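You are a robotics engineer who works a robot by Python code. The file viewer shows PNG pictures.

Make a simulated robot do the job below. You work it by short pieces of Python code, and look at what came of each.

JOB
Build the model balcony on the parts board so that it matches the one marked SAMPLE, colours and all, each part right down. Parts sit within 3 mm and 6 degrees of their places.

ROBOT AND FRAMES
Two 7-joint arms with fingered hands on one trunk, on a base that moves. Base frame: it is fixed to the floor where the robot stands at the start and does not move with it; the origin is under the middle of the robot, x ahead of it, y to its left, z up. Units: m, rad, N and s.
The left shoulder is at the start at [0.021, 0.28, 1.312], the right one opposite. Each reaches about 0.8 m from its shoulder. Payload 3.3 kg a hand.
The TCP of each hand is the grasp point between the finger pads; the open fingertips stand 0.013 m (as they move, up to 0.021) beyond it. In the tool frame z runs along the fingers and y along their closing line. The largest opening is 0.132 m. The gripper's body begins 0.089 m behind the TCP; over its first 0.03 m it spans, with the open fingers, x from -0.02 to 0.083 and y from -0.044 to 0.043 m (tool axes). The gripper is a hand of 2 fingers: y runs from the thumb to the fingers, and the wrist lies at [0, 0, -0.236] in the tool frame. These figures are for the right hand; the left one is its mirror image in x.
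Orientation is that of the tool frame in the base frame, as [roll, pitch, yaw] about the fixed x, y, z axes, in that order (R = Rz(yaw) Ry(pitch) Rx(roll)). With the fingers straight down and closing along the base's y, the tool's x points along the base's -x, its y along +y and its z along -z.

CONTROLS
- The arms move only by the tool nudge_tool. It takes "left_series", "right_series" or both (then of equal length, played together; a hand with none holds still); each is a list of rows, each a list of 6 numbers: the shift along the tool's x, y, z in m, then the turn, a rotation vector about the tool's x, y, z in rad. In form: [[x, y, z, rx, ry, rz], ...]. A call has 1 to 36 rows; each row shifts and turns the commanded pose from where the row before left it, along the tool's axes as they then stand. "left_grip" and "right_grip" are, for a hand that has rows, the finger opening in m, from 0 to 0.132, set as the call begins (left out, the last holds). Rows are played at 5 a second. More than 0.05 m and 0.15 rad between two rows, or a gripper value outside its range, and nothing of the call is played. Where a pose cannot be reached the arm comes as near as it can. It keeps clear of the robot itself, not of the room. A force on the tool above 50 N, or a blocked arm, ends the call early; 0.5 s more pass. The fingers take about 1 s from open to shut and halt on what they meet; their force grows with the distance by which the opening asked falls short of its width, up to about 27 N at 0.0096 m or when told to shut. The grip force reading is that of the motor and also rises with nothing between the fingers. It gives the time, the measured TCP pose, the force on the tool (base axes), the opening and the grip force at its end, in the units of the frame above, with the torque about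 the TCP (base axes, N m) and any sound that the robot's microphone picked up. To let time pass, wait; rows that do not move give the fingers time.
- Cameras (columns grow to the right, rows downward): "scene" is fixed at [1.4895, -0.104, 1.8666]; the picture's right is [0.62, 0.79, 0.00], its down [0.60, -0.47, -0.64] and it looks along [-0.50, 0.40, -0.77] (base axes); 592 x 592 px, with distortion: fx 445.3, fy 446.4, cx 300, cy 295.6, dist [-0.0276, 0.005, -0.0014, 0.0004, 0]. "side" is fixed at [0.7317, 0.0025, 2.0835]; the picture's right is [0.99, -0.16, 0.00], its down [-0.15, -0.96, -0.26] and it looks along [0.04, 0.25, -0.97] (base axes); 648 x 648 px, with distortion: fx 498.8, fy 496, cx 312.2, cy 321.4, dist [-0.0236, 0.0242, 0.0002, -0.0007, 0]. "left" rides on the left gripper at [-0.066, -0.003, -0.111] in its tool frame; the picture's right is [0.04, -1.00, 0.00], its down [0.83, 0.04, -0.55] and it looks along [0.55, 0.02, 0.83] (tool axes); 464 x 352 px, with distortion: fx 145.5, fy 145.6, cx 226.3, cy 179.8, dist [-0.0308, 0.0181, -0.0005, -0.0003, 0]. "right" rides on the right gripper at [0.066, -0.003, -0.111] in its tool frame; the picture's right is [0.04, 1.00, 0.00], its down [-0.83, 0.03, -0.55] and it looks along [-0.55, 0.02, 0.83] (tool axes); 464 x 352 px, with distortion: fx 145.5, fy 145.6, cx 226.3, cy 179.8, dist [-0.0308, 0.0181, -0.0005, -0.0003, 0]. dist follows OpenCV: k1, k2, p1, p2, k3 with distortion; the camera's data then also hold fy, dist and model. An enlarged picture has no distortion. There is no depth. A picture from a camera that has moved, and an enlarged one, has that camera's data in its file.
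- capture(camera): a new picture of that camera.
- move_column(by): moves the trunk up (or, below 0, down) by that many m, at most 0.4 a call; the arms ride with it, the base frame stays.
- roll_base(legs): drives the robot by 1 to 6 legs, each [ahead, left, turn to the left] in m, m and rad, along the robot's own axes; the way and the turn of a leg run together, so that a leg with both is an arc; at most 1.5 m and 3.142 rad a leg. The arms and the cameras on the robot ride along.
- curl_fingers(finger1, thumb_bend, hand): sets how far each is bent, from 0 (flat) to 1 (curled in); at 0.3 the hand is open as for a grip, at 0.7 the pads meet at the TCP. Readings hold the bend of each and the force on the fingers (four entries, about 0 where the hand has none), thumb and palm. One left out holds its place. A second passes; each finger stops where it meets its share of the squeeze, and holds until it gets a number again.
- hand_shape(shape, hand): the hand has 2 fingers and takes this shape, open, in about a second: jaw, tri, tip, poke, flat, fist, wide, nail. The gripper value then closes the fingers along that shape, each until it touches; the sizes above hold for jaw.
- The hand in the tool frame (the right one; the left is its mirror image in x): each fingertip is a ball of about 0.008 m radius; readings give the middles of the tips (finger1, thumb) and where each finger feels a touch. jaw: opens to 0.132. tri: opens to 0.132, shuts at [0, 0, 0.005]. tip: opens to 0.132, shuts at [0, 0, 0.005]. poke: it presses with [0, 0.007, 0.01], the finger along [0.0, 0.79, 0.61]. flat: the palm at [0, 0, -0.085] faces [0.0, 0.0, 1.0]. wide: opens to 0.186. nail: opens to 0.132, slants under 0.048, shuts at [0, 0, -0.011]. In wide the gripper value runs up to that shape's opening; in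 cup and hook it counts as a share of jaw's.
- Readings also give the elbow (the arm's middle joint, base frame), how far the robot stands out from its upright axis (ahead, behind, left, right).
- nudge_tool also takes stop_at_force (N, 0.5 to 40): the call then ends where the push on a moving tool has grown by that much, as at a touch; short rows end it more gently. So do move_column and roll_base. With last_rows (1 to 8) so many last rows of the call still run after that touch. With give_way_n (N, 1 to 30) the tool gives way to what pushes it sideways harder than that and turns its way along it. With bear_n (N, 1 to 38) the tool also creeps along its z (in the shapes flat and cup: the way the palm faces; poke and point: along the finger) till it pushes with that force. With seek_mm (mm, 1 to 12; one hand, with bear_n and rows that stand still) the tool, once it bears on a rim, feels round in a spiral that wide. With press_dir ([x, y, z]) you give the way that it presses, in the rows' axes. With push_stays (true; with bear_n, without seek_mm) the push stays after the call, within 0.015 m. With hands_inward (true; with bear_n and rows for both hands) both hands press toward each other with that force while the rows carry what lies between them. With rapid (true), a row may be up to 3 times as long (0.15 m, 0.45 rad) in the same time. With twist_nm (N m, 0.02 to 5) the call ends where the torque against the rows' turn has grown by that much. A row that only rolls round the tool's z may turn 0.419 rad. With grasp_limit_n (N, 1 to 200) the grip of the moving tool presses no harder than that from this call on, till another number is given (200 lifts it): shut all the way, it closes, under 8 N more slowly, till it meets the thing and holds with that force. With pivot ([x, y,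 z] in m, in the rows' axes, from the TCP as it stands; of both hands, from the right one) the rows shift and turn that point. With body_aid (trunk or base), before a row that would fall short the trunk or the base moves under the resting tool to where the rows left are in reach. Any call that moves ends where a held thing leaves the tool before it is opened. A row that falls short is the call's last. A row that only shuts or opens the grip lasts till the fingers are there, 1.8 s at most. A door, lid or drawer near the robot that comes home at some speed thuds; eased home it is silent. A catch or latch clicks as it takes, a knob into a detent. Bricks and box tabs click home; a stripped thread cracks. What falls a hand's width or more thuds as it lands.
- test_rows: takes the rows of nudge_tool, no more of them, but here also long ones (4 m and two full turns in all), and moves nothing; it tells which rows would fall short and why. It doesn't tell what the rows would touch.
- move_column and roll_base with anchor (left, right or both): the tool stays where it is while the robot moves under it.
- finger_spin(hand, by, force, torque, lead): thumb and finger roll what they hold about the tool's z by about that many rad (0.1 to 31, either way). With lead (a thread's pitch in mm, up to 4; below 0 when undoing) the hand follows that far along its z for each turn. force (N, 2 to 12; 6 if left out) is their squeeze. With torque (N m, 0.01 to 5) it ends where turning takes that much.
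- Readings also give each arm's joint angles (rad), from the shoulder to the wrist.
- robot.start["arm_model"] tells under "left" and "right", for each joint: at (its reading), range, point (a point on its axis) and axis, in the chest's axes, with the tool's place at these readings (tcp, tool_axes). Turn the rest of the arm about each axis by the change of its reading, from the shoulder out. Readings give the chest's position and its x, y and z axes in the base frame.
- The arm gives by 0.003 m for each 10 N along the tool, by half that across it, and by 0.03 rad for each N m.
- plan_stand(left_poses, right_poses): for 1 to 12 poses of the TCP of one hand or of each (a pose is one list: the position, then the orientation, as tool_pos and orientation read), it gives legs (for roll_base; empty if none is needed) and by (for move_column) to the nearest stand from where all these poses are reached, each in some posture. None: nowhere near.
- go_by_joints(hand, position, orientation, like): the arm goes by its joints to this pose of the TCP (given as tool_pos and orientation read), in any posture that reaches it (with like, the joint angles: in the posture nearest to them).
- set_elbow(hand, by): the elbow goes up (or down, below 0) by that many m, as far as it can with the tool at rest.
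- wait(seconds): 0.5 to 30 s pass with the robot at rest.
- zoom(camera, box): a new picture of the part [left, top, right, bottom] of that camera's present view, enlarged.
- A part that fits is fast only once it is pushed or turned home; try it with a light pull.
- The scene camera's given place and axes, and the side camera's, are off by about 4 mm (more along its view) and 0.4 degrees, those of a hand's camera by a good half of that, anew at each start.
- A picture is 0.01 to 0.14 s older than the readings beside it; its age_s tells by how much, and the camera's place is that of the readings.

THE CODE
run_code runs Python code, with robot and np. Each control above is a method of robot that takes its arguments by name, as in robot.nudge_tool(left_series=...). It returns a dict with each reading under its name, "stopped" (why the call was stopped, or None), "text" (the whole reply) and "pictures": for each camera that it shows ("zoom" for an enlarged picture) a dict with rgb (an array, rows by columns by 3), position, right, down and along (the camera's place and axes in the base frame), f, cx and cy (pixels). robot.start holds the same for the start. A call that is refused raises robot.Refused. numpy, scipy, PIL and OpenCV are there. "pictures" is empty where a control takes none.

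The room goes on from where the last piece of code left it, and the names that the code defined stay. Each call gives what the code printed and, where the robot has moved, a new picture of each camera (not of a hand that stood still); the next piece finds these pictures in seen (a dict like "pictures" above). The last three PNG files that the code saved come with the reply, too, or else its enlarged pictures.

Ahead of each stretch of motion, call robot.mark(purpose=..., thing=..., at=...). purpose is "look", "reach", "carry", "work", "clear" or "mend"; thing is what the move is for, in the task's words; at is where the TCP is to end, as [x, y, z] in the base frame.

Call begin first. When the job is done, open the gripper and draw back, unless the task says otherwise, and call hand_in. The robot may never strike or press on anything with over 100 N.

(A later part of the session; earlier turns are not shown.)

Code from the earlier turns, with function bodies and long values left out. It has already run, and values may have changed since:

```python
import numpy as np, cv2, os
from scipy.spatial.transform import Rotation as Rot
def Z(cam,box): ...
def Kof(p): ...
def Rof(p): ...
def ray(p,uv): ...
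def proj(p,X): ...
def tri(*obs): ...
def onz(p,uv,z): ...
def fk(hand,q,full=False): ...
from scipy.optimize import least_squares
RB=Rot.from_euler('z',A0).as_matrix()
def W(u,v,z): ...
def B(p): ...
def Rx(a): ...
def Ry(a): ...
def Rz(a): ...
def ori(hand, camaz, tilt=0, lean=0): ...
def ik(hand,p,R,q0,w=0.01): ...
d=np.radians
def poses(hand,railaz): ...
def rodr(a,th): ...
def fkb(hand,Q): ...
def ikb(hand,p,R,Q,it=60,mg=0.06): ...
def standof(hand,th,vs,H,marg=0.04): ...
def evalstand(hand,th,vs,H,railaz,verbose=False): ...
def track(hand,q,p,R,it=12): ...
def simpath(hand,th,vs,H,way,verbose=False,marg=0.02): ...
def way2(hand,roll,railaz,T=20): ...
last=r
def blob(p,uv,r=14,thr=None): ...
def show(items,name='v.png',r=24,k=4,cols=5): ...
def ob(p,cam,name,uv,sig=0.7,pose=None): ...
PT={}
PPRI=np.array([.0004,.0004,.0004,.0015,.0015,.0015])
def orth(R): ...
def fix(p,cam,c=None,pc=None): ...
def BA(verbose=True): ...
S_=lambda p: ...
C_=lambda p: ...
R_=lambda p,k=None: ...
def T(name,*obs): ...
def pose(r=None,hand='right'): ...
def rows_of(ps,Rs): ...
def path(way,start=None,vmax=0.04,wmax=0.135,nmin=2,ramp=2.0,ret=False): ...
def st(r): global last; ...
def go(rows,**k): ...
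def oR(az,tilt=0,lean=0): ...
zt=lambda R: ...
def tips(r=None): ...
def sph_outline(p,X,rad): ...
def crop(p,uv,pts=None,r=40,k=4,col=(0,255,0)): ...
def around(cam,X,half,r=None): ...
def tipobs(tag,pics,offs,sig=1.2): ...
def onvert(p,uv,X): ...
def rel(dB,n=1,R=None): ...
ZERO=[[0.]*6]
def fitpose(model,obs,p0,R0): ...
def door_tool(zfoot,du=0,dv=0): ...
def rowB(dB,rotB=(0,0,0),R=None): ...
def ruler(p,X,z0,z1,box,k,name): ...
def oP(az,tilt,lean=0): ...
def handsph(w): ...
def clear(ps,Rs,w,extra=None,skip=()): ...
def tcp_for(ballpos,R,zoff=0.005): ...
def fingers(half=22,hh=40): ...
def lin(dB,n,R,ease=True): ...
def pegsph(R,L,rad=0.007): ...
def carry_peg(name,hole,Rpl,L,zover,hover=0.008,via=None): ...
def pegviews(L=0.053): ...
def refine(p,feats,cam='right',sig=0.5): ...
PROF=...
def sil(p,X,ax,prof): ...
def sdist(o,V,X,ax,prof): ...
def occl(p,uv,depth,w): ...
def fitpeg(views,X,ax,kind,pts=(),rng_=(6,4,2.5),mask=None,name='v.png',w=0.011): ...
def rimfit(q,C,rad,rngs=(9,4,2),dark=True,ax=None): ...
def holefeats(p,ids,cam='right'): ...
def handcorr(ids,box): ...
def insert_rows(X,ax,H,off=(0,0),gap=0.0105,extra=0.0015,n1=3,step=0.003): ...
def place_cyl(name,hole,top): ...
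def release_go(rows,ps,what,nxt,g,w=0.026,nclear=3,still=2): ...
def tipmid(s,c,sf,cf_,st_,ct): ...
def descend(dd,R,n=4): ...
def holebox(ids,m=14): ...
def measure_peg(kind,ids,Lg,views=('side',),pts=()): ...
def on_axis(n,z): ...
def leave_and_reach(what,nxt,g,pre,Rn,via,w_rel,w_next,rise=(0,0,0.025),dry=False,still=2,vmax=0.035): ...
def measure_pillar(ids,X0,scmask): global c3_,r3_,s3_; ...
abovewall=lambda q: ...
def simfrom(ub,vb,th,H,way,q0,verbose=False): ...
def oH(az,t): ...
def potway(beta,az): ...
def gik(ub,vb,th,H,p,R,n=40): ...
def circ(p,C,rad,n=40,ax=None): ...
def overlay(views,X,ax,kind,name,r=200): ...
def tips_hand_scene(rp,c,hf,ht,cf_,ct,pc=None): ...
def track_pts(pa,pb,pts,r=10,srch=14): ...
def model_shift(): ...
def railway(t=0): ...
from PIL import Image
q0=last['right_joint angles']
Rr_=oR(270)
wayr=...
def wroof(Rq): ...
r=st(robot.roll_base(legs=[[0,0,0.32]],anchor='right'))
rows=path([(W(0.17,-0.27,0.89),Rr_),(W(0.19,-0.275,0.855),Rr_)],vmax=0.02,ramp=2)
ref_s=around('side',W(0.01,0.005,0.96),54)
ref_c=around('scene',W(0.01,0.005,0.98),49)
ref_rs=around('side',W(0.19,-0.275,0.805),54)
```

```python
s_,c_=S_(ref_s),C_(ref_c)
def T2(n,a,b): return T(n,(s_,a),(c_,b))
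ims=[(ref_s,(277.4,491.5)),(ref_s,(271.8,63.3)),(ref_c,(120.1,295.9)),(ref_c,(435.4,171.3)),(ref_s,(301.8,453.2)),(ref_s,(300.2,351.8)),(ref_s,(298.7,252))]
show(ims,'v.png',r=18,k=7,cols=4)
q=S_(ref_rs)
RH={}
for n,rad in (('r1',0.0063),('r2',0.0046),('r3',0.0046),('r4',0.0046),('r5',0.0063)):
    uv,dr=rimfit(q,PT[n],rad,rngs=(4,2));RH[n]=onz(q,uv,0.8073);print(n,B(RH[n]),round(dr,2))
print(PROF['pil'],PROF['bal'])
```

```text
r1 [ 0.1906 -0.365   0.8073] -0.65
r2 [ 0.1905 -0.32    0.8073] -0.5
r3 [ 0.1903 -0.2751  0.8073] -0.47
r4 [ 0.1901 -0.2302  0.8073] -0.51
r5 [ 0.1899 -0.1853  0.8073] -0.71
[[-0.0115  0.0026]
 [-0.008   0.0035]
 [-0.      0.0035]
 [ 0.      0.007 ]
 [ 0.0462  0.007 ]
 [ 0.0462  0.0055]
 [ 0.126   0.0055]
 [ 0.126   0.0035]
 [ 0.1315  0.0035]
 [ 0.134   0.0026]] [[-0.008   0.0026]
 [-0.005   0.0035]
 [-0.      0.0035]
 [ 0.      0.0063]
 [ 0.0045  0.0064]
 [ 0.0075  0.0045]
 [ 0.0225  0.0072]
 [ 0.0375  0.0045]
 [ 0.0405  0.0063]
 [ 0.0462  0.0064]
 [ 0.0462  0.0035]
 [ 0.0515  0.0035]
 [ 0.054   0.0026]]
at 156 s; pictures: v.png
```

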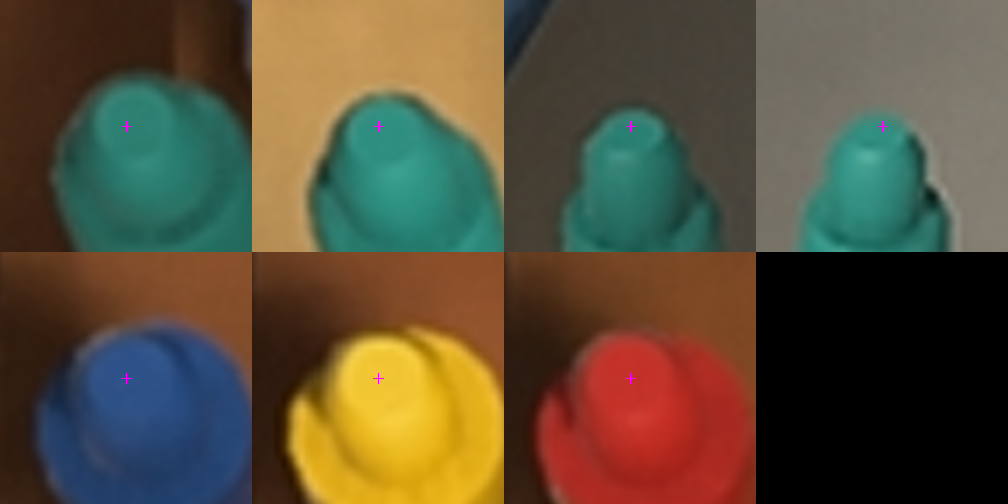

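```python
TIPS={'B':T2('pilB',(278.4,490.4),(120.6,295.8)),'A':T2('pilA',(272.9,63.2),(435.2,171.7))}
rows=path([(W(0.17,-0.27,0.885),Rr_),(W(0.1903,-0.2751,0.845),Rr_)],vmax=0.02,ramp=2)
go(rows+ZERO)
h,c,s=fingers(half=30,hh=60)
print([B(t) for t in tips()]);print(proj(S_(s),tips()).round(1),proj(C_(c),tips()).round(1),proj(R_(h),tips()).round(1))
```

```text
pilB [-0.0029 -0.0846  1.0118] [0.0001, 0.0001]
pilA [-0.0029  0.0951  1.0118] [0.0001, 0.0001]
t 158.9 stop None B [ 0.1918 -0.276   0.8451] F [0.2, 0.1, -0.2] Tq [-0.02, 0.03, 0.03] w 0.0433 gf 0.1 q [1.335, 0.958, -2.21, 0.724, -0.838, 0.48, -0.874]
["right joints allow a turn about the tool's z of: [4.363, -2.269]"]
[array([ 0.1619, -0.2762,  0.84  ]), array([ 0.2213, -0.2755,  0.84  ])]
[[198.7 324.3]
 [452.4 309.4]] [[245.3 204.6]
 [341.5 349.1]] [[354.6 181.5]
 [107.1 173.5]]
at 159 s; pictures: scene, right, side, 422_zoom.png, 423_zoom.png, 424_zoom.png
```

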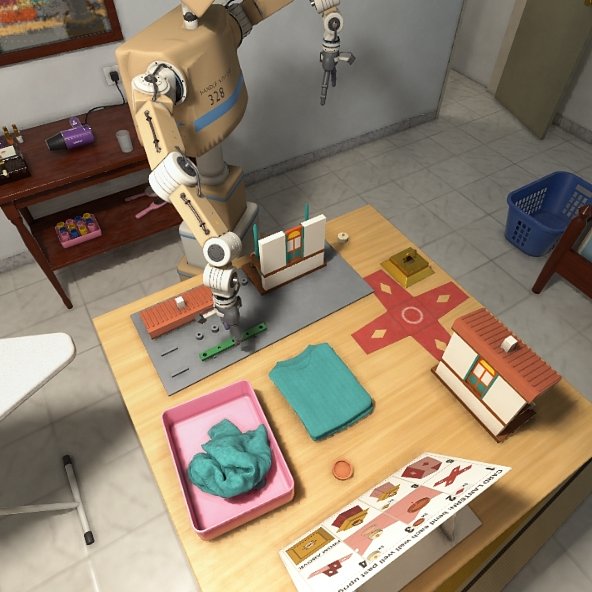

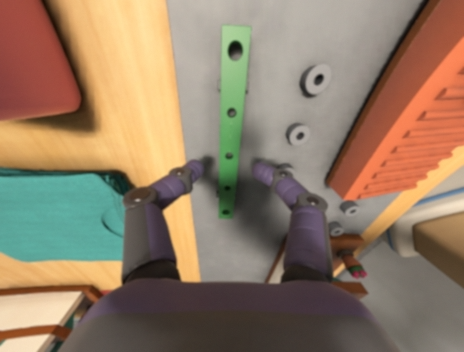

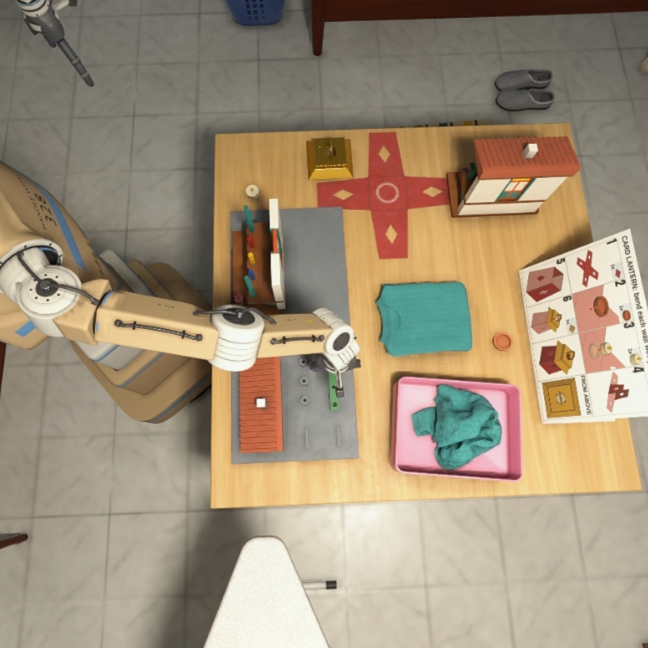

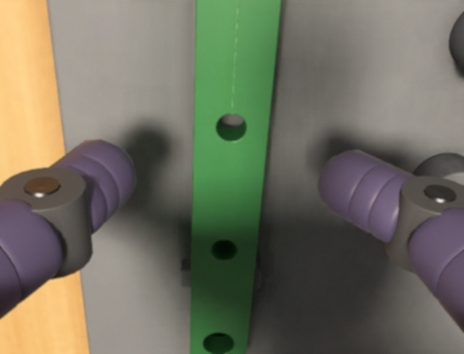

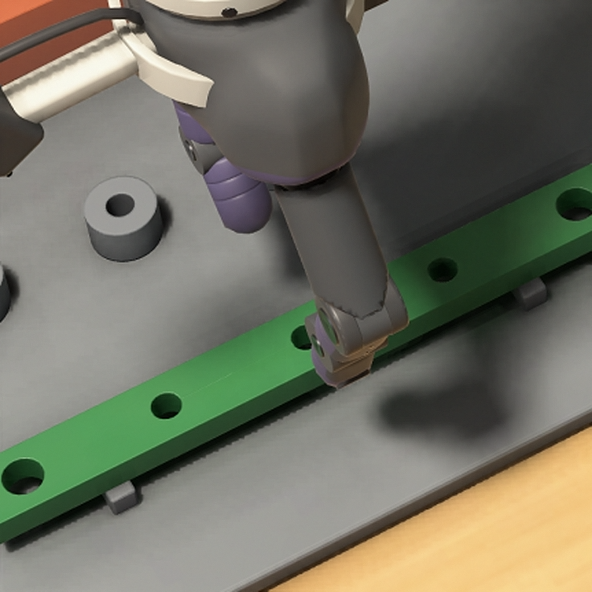

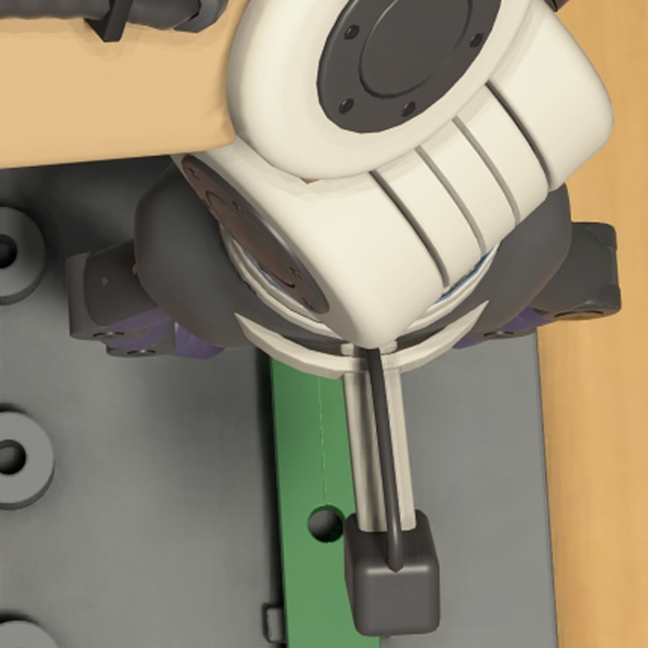

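```python
print([k for k in PT.keys()]);print(PPRI)
h1=Z('right',[150,20,350,172]);h2=Z('right',[150,110,350,262])
def handfix(items):
    # items: (pic,X,rad) ; returns pose corr, true TCP
    fe=[]
    for p_,X,rad in items:
        uv,dr=rimfit(R_(p_),X,rad,rngs=(9,4,2));fe.append((p_,X,uv));
    def f(x): return np.r_[np.concatenate([(proj(fix(p_,'right',pc=x),X)[0]-uv)/0.5 for p_,X,uv in fe]),x/(PPRI*[1.5,1.5,1.5,1,1,1])]
    s_=least_squares(f,np.zeros(6),x_scale=1e-3);print('corr',s_.x,'res',(s_.fun[:-6]*0.5).round(1))
    return s_.x,fe
def truetool(p_,x):
    a=R_(p_);b=fix(p_,'right',pc=x);D=Rof(b).T@Rof(a);p,R=pose()
    return np.array(b['position'])+D@(p-np.array(a['position'])),D@R
x,fe=handfix([(h1,RH['r1'],0.0062),(h1,RH['r2'],0.0045),(h2,RH['r3'],0.0045),(h2,RH['r4'],0.0045),(h2,RH['r5'],0.0062)])
pt,Rt=truetool(h1,x);print('true TCP',B(pt),'rot err deg',np.degrees(RB.T@Rot.from_matrix(Rt@Rr_.T).as_rotvec()),'read',np.degrees(RB.T@Rot.from_matrix(pose()[1]@Rr_.T).as_rotvec()))
show([(p_,uv) for p_,X,uv in fe],'v.png',r=24,k=4)
tp=tips();cc=C_(c)
im=np.array(c['rgb']).copy()
for t in tp:
    uv=proj(cc,t)[0];rr=0.008*cc['f']/np.linalg.norm(t-cc['position']);cv2.circle(im,(int(round(uv[0]*16)),int(round(uv[1]*16))),int(rr*16),(0,255,255),1,cv2.LINE_AA,4)
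Image.fromarray(cv2.resize(im[150:420,170:440],None,fx=3,fy=3,interpolation=cv2.INTER_CUBIC)).save('w.png')
```

```text
['d1', 'd2', 'd3', 'd4', 'f1', 'f2', 'h1', 'h2', 'h3', 'h4', 'h5', 'r1', 'r2', 'r3', 'r4', 'r5', 'ring', 'w1', 'w2', 'w3', 'w4', 'tb0', 'tb1']
[0.001 0.001 0.001 0.002 0.002 0.002]
corr [ 0.0009 -0.0005 -0.0017 -0.0001  0.0002 -0.0007] res [ 0.2 -0.  -0.1 -0.2 -0.   0.2 -0.1 -0.2 -0.1  0.2]
true TCP [ 0.1909 -0.2774  0.8462] rot err deg [0.2226 0.1054 0.2376] read [0.229  0.0918 0.275 ]
at 159 s; pictures: v.png, w.png
```

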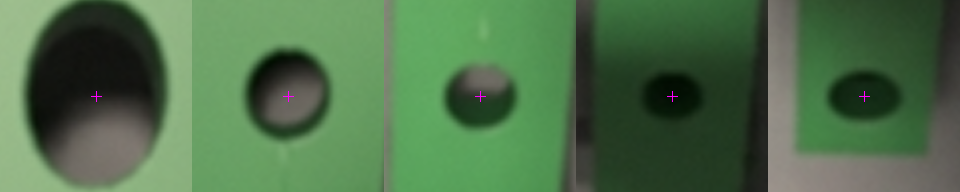

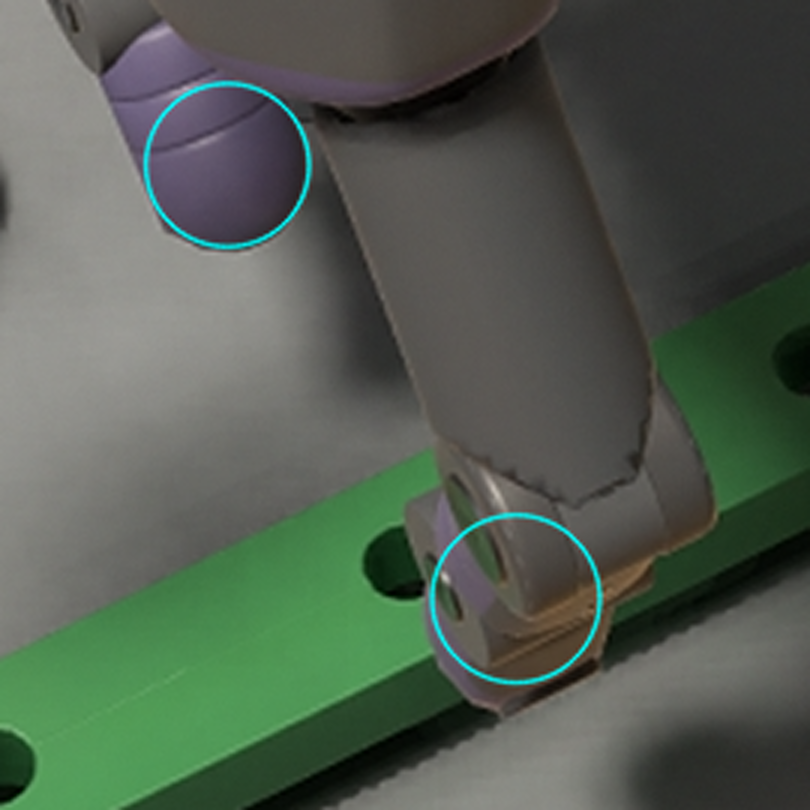

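```python
p,R=pose()
go(descend([-0.001,0.0015,-0.0378],R,4)+ZERO,stop_at_force=4)
h1=Z('right',[130,0,330,152]);h2=Z('right',[130,110,330,262]);c=around('scene',W(0.19,-0.275,0.805),36)
print([B(t) for t in tips()])
x,fe=handfix([(h1,RH['r1'],0.0062),(h1,RH['r2'],0.0045),(h2,RH['r3'],0.0045),(h2,RH['r4'],0.0045),(h2,RH['r5'],0.0062)])
pt,Rt=truetool(h1,x);print('true TCP',B(pt),'rot err deg',np.degrees(RB.T@Rot.from_matrix(Rt@Rr_.T).as_rotvec()))
def balls(c,name='w.png',k=2,off=np.zeros(3)):
    cc=C_(c);im=np.array(c['rgb']).copy()
    for t in tips():
        t=t+off;uv=proj(cc,t)[0];rr=0.008*cc['f']/np.linalg.norm(t-cc['position']);cv2.circle(im,(int(round(uv[0]*16)),int(round(uv[1]*16))),int(rr*16),(0,255,255),1,cv2.LINE_AA,4)
    m=proj(cc,np.mean(tips(),0))[0];Image.fromarray(crop({'rgb':im},m,r=130,k=3)).save(name)
balls(c);Image.fromarray(np.vstack([h1['rgb'],h2['rgb']])).save('v.png')
```

```text
t 161.0 stop None B [ 0.1894 -0.2747  0.8066] F [-0.5, 0.5, 0.0] Tq [0.02, -0.01, -0.03] w 0.0433 gf 0.1 q [1.166, 0.84, -2.229, 0.517, -0.71, 0.599, -0.82]
["right joints allow a turn about the tool's z of: [4.014, -2.443]"]
[array([ 0.1595, -0.2749,  0.8015]), array([ 0.219 , -0.2741,  0.8015])]
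corr [ 0.0003 -0.001  -0.0015  0.0002 -0.0004  0.0005] res [-0.   0.  -0.  -0.1 -0.1 -0.1  0.   0.   0.2  0.1]
true TCP [ 0.1892 -0.2763  0.8073] rot err deg [0.2375 0.0944 0.3115]
at 161 s; pictures: scene, right, side, w.png, v.png
```

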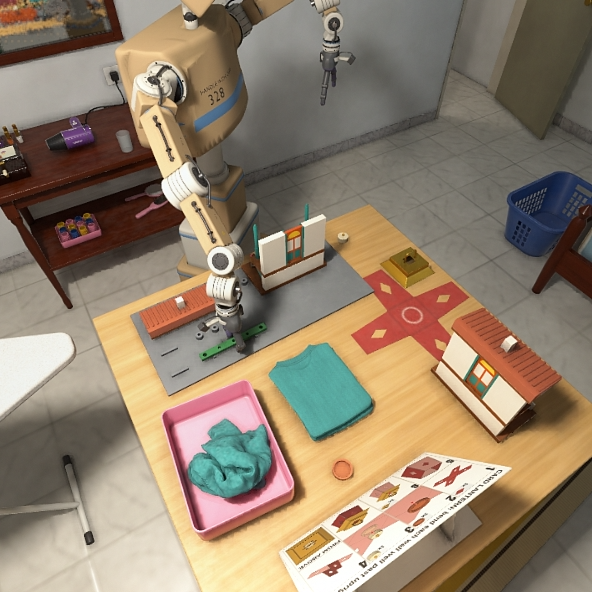

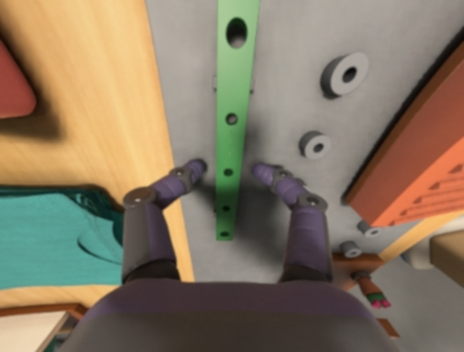

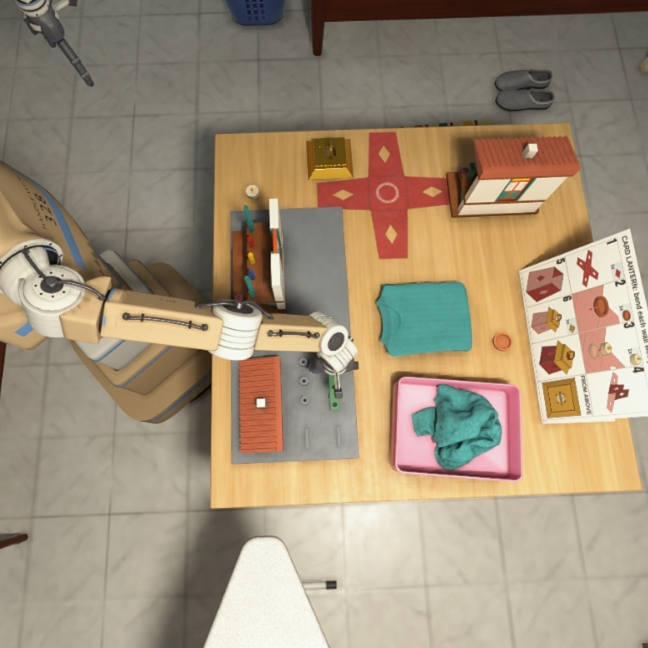

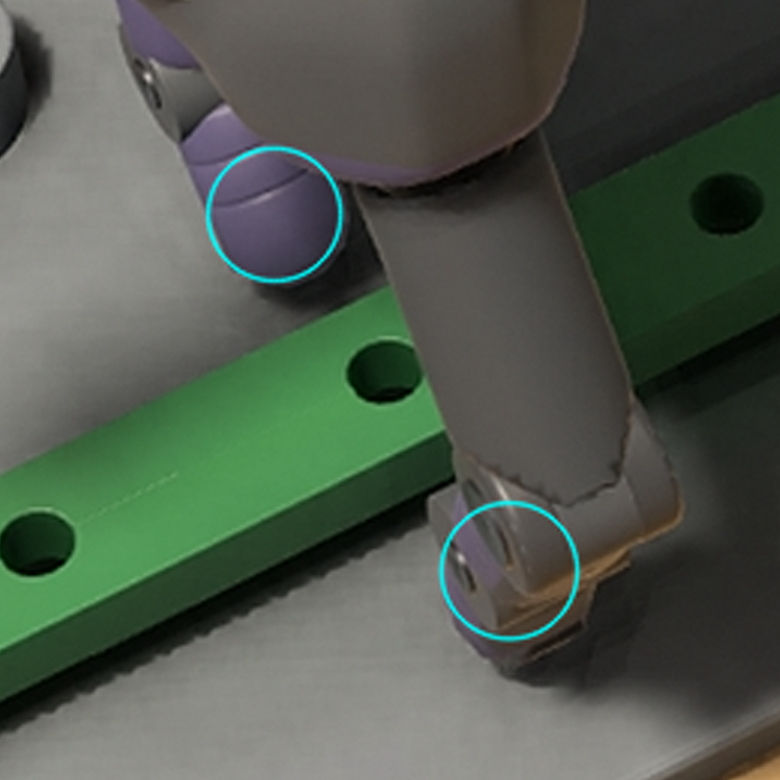

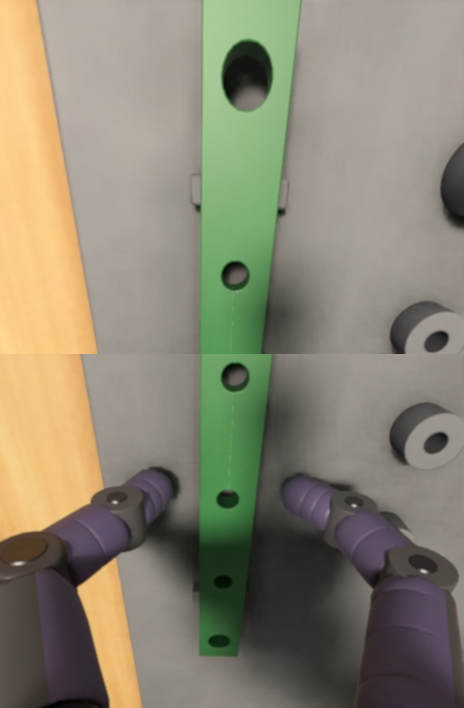

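```python
go(ZERO,right_grip=0.0,grasp_limit_n=20)
print(last['right_touch'],last['right_fingertips'],last['right_finger forces'])
h1=Z('right',[130,0,330,152]);h2=Z('right',[130,110,330,262]);c=around('scene',W(0.19,-0.275,0.805),40)
Image.fromarray(np.vstack([h1['rgb'],h2['rgb']])).save('v.png');balls(c)
q=C_(c)
for n,rad in (('r1',0.0062),('r2',0.0045),('r4',0.0045),('r5',0.0062)):
    uv,dr=rimfit(q,RH[n],rad,rngs=(5,2));print(n,B(onz(q,uv,0.8073)),B(RH[n]))
```

```text
t 162.9 stop None B [ 0.1893 -0.2748  0.8065] F [0.5, -1.0, 1.0] Tq [-0.02, 0.03, -0.02] w 0.0179 gf 20.7 q [1.166, 0.84, -2.229, 0.517, -0.712, 0.597, -0.82]
["right joints allow a turn about the tool's z of: [4.014, -2.443]"]
[[0.0, 0.0119, 0.0054], [-0.0001, -0.0097, 0.0037]] [[-0.0004, 0.0169, 0.004], [-0.0002, -0.0151, 0.0041]] [18.0, 0.0, 0.1, 0.0, 18.1, 0.0]
r1 [ 0.1892 -0.3649  0.8073] [ 0.1906 -0.365   0.8073]
r2 [ 0.1889 -0.3199  0.8073] [ 0.1905 -0.32    0.8073]
r4 [ 0.1884 -0.2298  0.8073] [ 0.1901 -0.2302  0.8073]
r5 [ 0.1881 -0.1847  0.8073] [ 0.1899 -0.1853  0.8073]
at 163 s; pictures: scene, right, side, v.png, w.png
```

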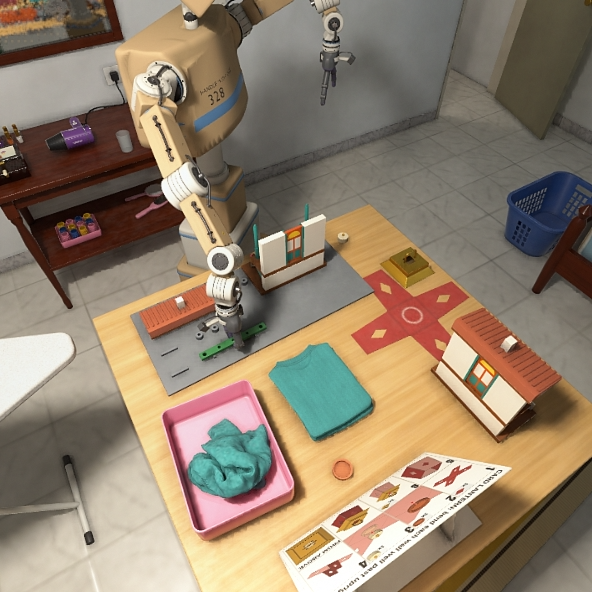

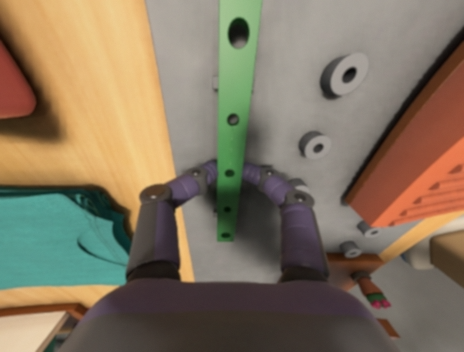

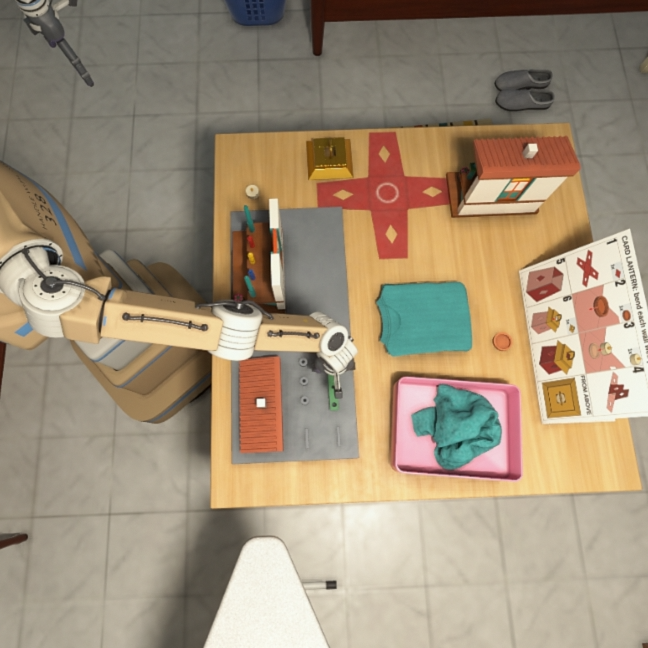

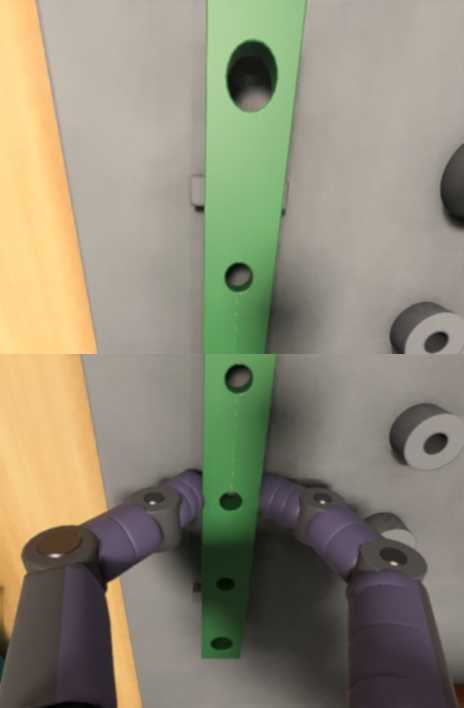

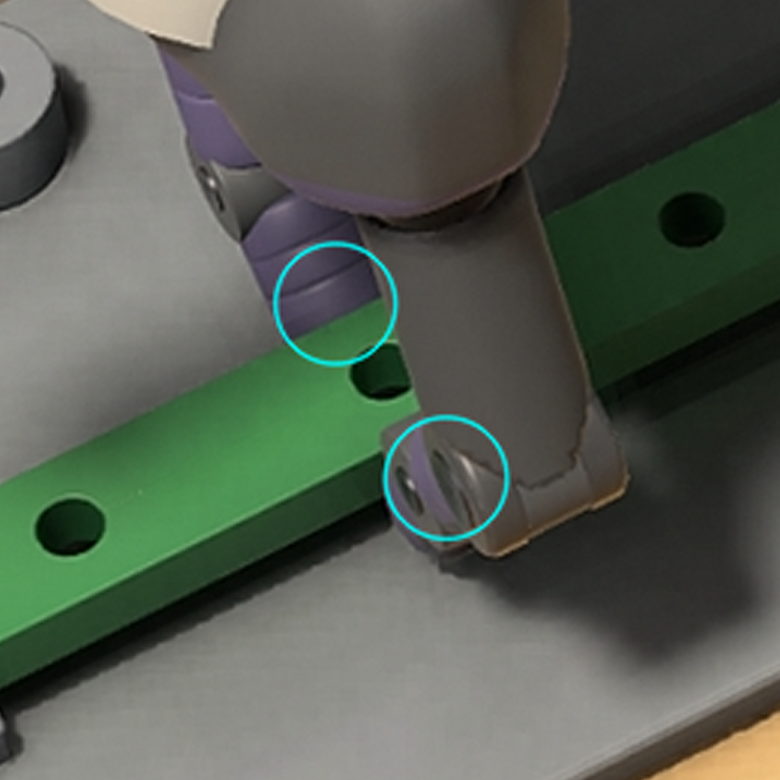

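```python
p,R=pose()
exr=np.array([[s_,0,0.004,0.012] for s_ in np.linspace(-0.098,0.098,21)])
way=[(W(0.187,-0.275,0.85),Rr_),(W(0.172,-0.265,0.94),Rr_),(W(0.135,-0.235,1.03),Rr_),(W(0.075,-0.135,1.068),Rr_),(W(0.012,-0.02,1.06),Rr_),(W(-0.0022,0.0053,1.042),Rr_)]
rows,ps,Rs=path(way,vmax=0.021,ramp=3,ret=True)
print(len(rows),clear(ps,Rs,0.018,extra=exr,skip=('rail',)))
print(np.array([B(x_) for x_ in ps]).round(3))
print(robot.test_rows(right_series=rows)['text'])
simfrom(-0.478,-0.022,d(40.2),1.311,[('g',B(p),Rr_)]+[(str(i),B(w_[0]),w_[1]) for i,w_ in enumerate(way)],last['right_joint angles'],True)
```

```text
28 {'board': np.float64(-0.9), 'pilA': np.float64(14.0), 'pilB': np.float64(14.0), 'hold0': np.float64(29.9), 'hold1': np.float64(29.8)}
[[ 0.189 -0.275  0.806]
 [ 0.189 -0.275  0.812]
 [ 0.189 -0.275  0.824]
 [ 0.187 -0.275  0.844]
 [ 0.186 -0.275  0.864]
 [ 0.183 -0.273  0.885]
 [ 0.18  -0.271  0.905]
 [ 0.175 -0.268  0.925]
 [ 0.171 -0.264  0.945]
 [ 0.165 -0.26   0.964]
 [ 0.159 -0.256  0.983]
 [ 0.151 -0.25   1.002]
 [ 0.143 -0.242  1.019]
 [ 0.132 -0.232  1.033]
 [ 0.122 -0.217  1.044]
 [ 0.112 -0.201  1.052]
 [ 0.102 -0.184  1.059]
 [ 0.093 -0.167  1.064]
 [ 0.083 -0.149  1.067]
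 [ 0.073 -0.131  1.068]
 [ 0.063 -0.113  1.068]
 [ 0.053 -0.095  1.067]
 [ 0.043 -0.077  1.066]
 [ 0.033 -0.058  1.065]
 [ 0.023 -0.04   1.063]
 [ 0.013 -0.022  1.06 ]
 [ 0.005 -0.007  1.053]
 [-0.     0.002  1.045]
 [-0.002  0.005  1.042]]
every row is in reach
right fingertips at the last pose, as now bent (base frame): [[0.636, 0.5, 1.036], [0.668, 0.496, 1.037]]
g         0.0 0.0 [ 1.11  0.77 -2.26  0.38 -0.7   0.68 -0.81] [-0.02 -0.25  1.2 ]
0         0.0 0.0 [ 1.26  0.93 -2.    0.62 -0.99  0.41 -1.02] [-0.   -0.28  1.24]
1         0.0 0.0 [ 1.57  1.16 -1.94  1.05 -1.26  0.18 -0.95] [-0.01 -0.33  1.3 ]
2         0.0 0.0 [ 2.12  1.21 -2.28  1.45 -1.41  0.21 -0.68] [-0.03 -0.36  1.36]
3         0.0 0.0 [ 2.26  1.   -2.34  1.79 -1.34  0.3  -0.18] [-0.02 -0.31  1.41]
4         0.0 0.0 [ 2.11  0.68 -2.2   1.87 -1.2   0.32  0.24] [-0.01 -0.22  1.42]
5         0.0 0.0 [ 2.04  0.6  -2.17  1.84 -1.17  0.29  0.31] [-0.01 -0.19  1.41]
at 163 s; pictures: scene, side
```

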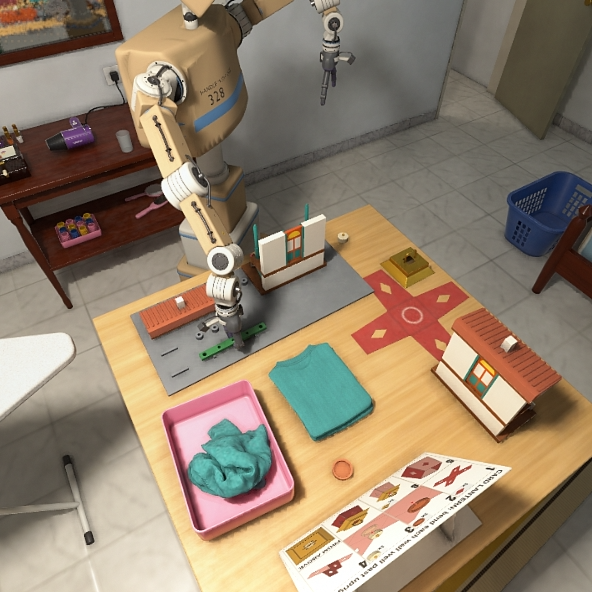

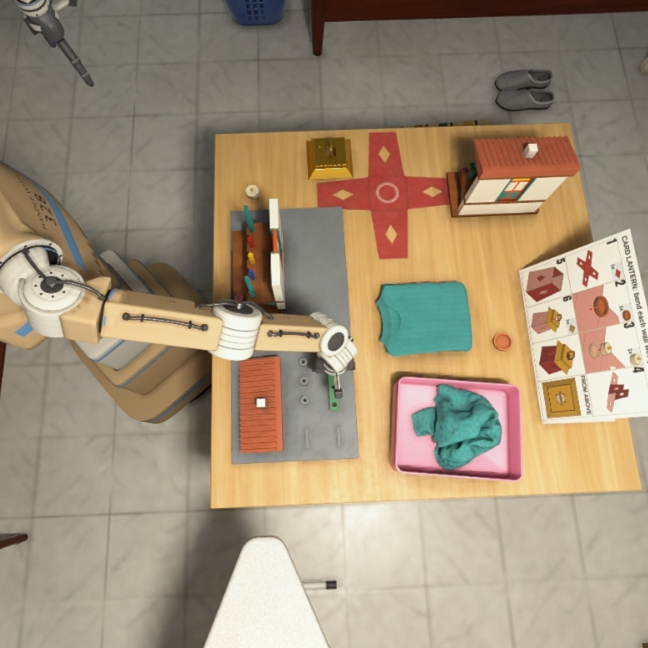

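```python
robot.mark(purpose='carry',thing='rail',at=list(map(float,W(-0.0022,0.0053,0.933))))
go(path([(W(0.187,-0.275,0.85),Rr_),(W(0.18,-0.271,0.905),Rr_)],vmax=0.021,ramp=2))
h1b=Z('right',[130,0,330,152]);h2b=Z('right',[130,110,330,262])
Image.fromarray(np.hstack([np.vstack([h1['rgb'],h2['rgb']]),np.vstack([h1b['rgb'],h2b['rgb']])])).save('v.png')
```

```text
t 164.8 stop None B [ 0.1809 -0.2725  0.9053] F [-0.8, 0.2, -0.6] Tq [-0.01, 0.02, 0.0] w 0.0177 gf 20.4 q [1.58, 1.126, -2.147, 1.03, -1.058, 0.279, -0.89]
["right joints allow a turn about the tool's z of: [4.189, -2.269]"]
at 165 s; pictures: scene, right, side, v.png
```

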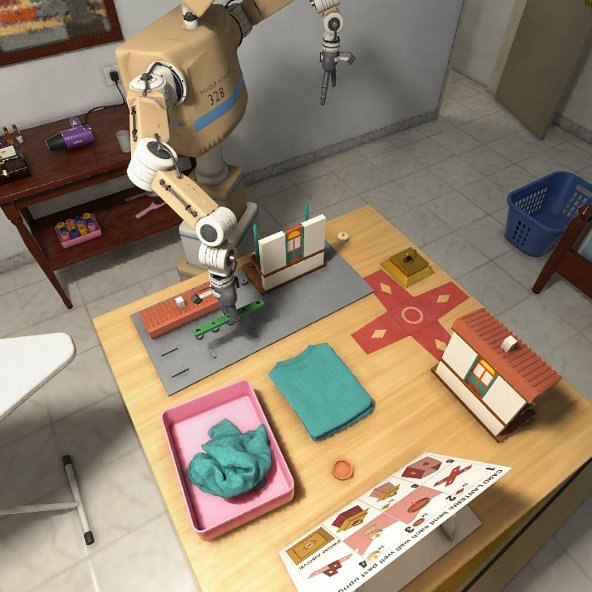

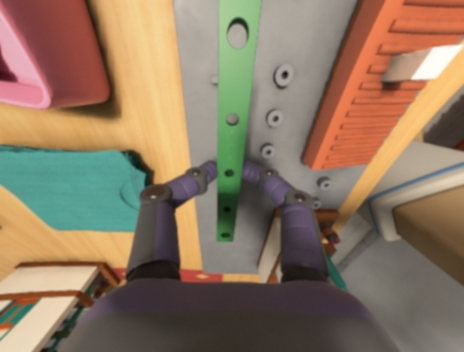

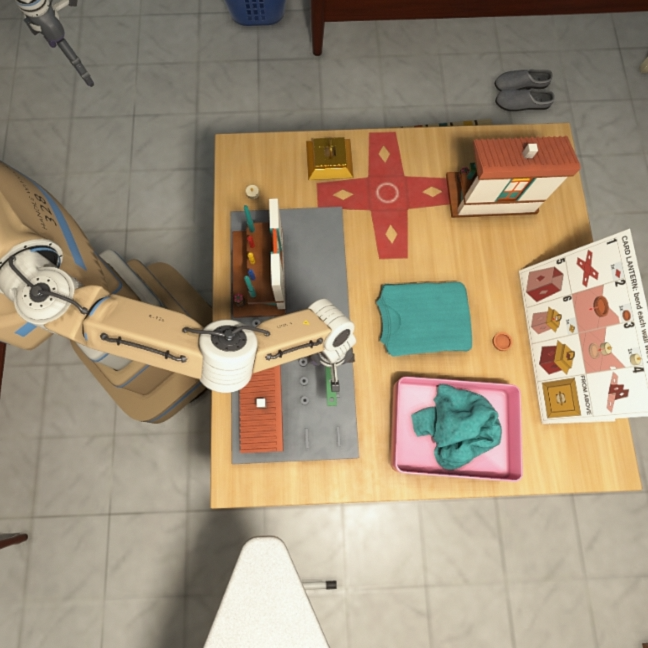

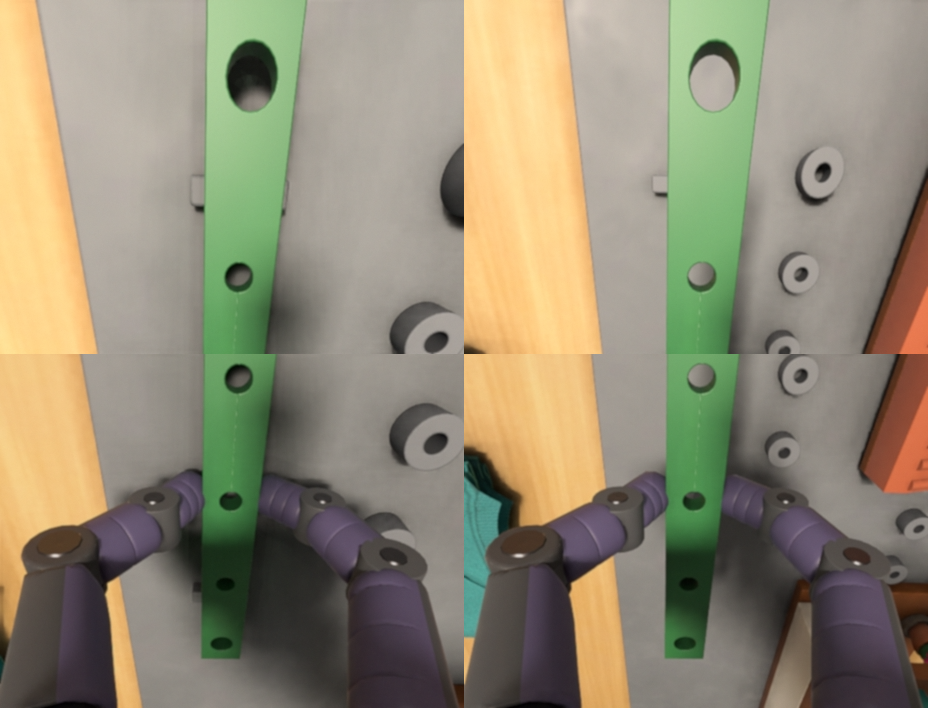

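```python
rows,ps,Rs=path([(W(0.165,-0.26,0.965),Rr_)]+way[2:],vmax=0.02,ramp=3,ret=True)
print(len(rows),clear(ps,Rs,0.018,extra=exr,skip=('rail',)))
go(rows+ZERO)
def railviews():
    return Z('right',[130,0,330,152]),Z('right',[130,110,330,262]),around('scene',W(-0.003,0.005,pose()[0][2]-0.02),49),around('side',W(-0.003,0.005,pose()[0][2]-0.02),54)
h1,h2,c,s=railviews()
Image.fromarray(np.vstack([h1['rgb'],h2['rgb']])).save('v.png');Image.fromarray(np.array(c['rgb'])).save('c.png');Image.fromarray(np.array(s['rgb'])).save('s.png')
```

```text
24 {'pilA': np.float64(14.0), 'pilB': np.float64(14.0)}
t 170.8 stop None B [-0.0038  0.0078  1.043 ] F [0.0, 0.5, -0.3] Tq [0.0, 0.0, 0.02] w 0.0176 gf 20.2 q [2.028, 0.628, -2.098, 1.881, -1.223, 0.267, 0.326]
["right joints allow a turn about the tool's z of: [2.618, -3.316]"]
at 171 s; pictures: scene, right, side, v.png, c.png, s.png
```

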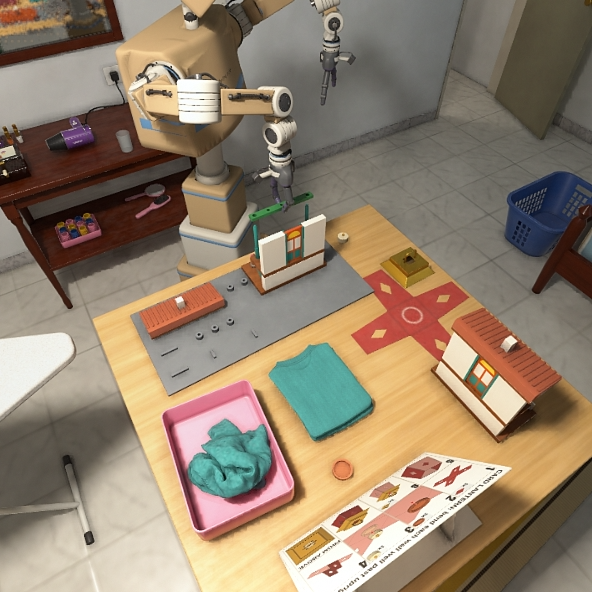

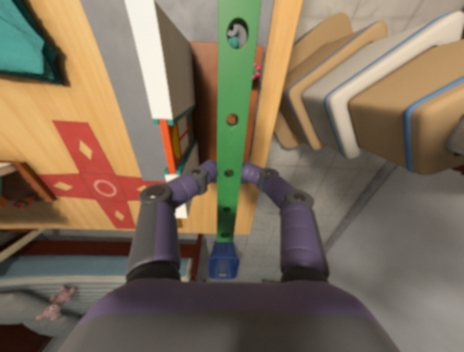

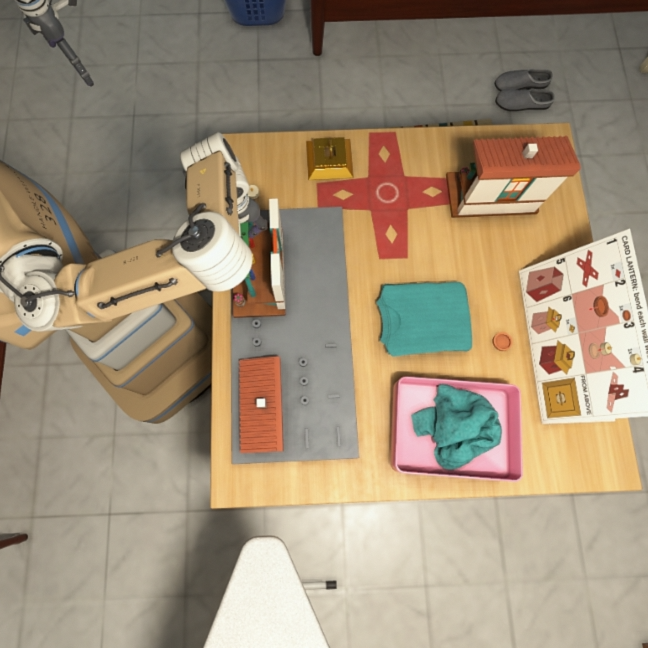

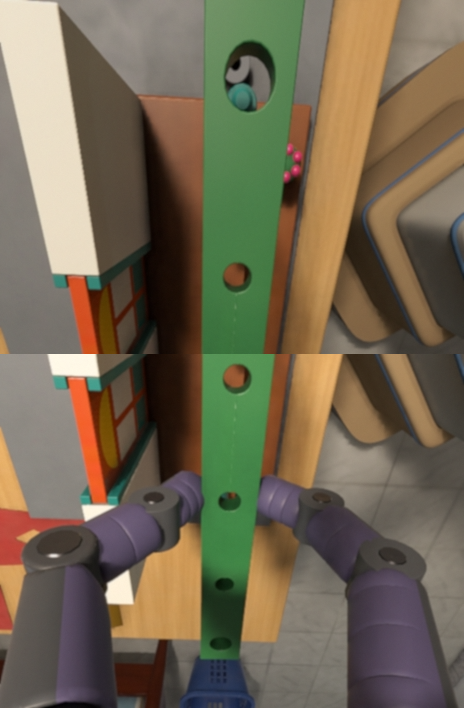

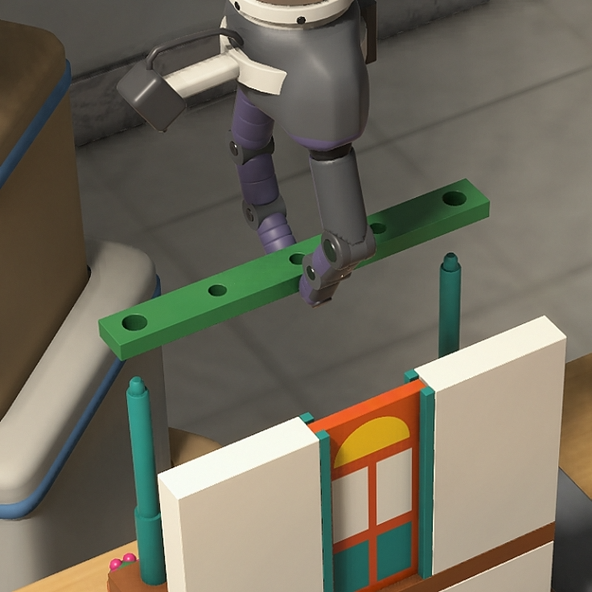

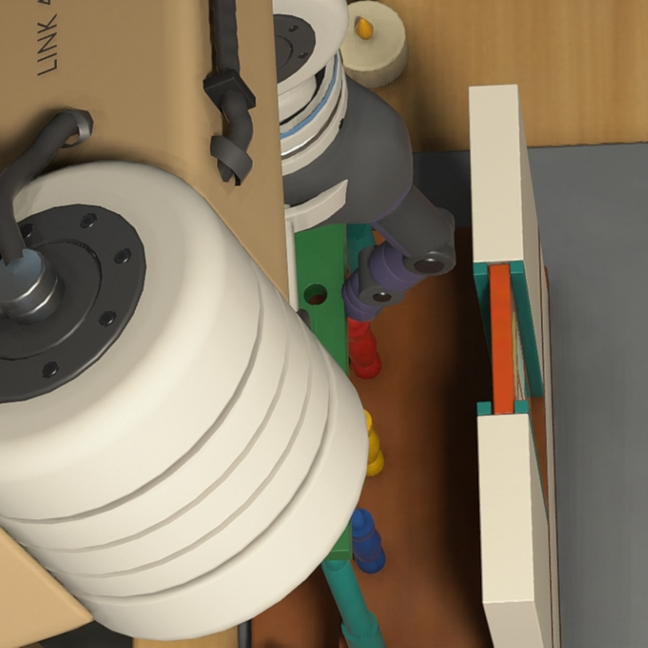

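```python
def edgepts(p,A,Bp,n=14,rg=5,t0=0.08,t1=0.92):
    t=np.linspace(t0,t1,n);X=A+np.outer(t,Bp-A);c_=proj(p,X);tg=proj(p,X+(Bp-A)*0.01)-c_;nn=np.c_[tg[:,1],-tg[:,0]];nn/=np.linalg.norm(nn,axis=1,keepdims=True)
    h_,w_=p['rgb'].shape[:2];ok=(c_[:,0]>rg+2)&(c_[:,1]>rg+2)&(c_[:,0]<w_-rg-3)&(c_[:,1]<h_-rg-3)
    if not ok.any(): return np.zeros((0,2))
    c_,nn=c_[ok],nn[ok];ts=np.arange(-rg,rg+.01,0.1);g=p['rgb'].astype(np.float32);tt=np.c_[-nn[:,1],nn[:,0]]
    def smp(t_):
        o=0
        for k in(-1,0,1):
            q=c_[:,None]+k*tt[:,None]+nn[:,None]*t_[None,:,None];o=o+cv2.remap(g,q[...,0].astype(np.float32),q[...,1].astype(np.float32),cv2.INTER_CUBIC)
        return o/3
    G=np.linalg.norm(smp(ts+1)-smp(ts-1),axis=2);j=G.argmax(1);good=(G.max(1)>12)&(j>0)&(j<len(ts)-1)
    return (c_+nn*ts[j][:,None])[good]
def linres(p,A,Bp,e):
    if len(e)==0: return np.zeros(0)
    m=(A+Bp)/2;a=proj(p,[m,m+(Bp-A)*0.02]);t=a[1]-a[0];t/=np.linalg.norm(t)
    return (e-a[0])@np.array([t[1],-t[0]])
# wall top as a rectangle, from the reference zooms
s_,c_=S_(ref_s),C_(ref_c)
def wallc(x):
    u0,u1,v0,v1,z,yaw=x;P=[np.array([u0,v0]),np.array([u1,v0]),np.array([u1,v1]),np.array([u0,v1])]
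    return [W(a[0]-yaw*a[1],a[1]+yaw*(a[0]-0.06),z) for a in P]
def wall_edges(x):
    P=wallc(x);L=lambda a,b,t:a+(b-a)*t
    return [(P[0],P[1]),(P[2],P[3]),(P[0],L(P[0],P[3],0.34)),(L(P[0],P[3],0.66),P[3]),(P[1],L(P[1],P[2],0.34)),(L(P[1],P[2],0.66),P[2])]
xw=np.array([0.0537,0.073,-0.1046,0.1143,1.0038,0])
for rg in(4,2):
    D=[(p_,i,edgepts(p_,*e,rg=rg)) for p_ in(s_,c_) for i,e in enumerate(wall_edges(xw))]
    so=least_squares(lambda x:np.concatenate([linres(p_,*wall_edges(x)[i],e) for p_,i,e in D]),xw,x_scale=1e-3,loss='cauchy',f_scale=0.5);xw=so.x
print(xw,np.median(np.abs(so.fun)),len(so.fun))
h3=Z('right',[205,10,269,58.5])
hh=R_(h3);print(proj(hh,TIPS['B']))
im=np.array(h1['rgb']).copy()
for a,b in wall_edges(xw):
    for q in proj(R_(h1),a+np.outer(np.linspace(0,1,12),b-a)): cv2.circle(im,tuple(int(round(x_)) for x_ in q),1,(255,0,255),-1)
Image.fromarray(cv2.resize(im,None,fx=2,fy=2)).save('v.png');Image.fromarray(np.array(h3['rgb'])).save('w.png')
```

```text
[ 0.0536  0.0735 -0.105   0.1142  1.0041  0.0008] 0.09803823555107471 167
[[201.8638 238.9641]]
at 171 s; pictures: v.png, w.png
```

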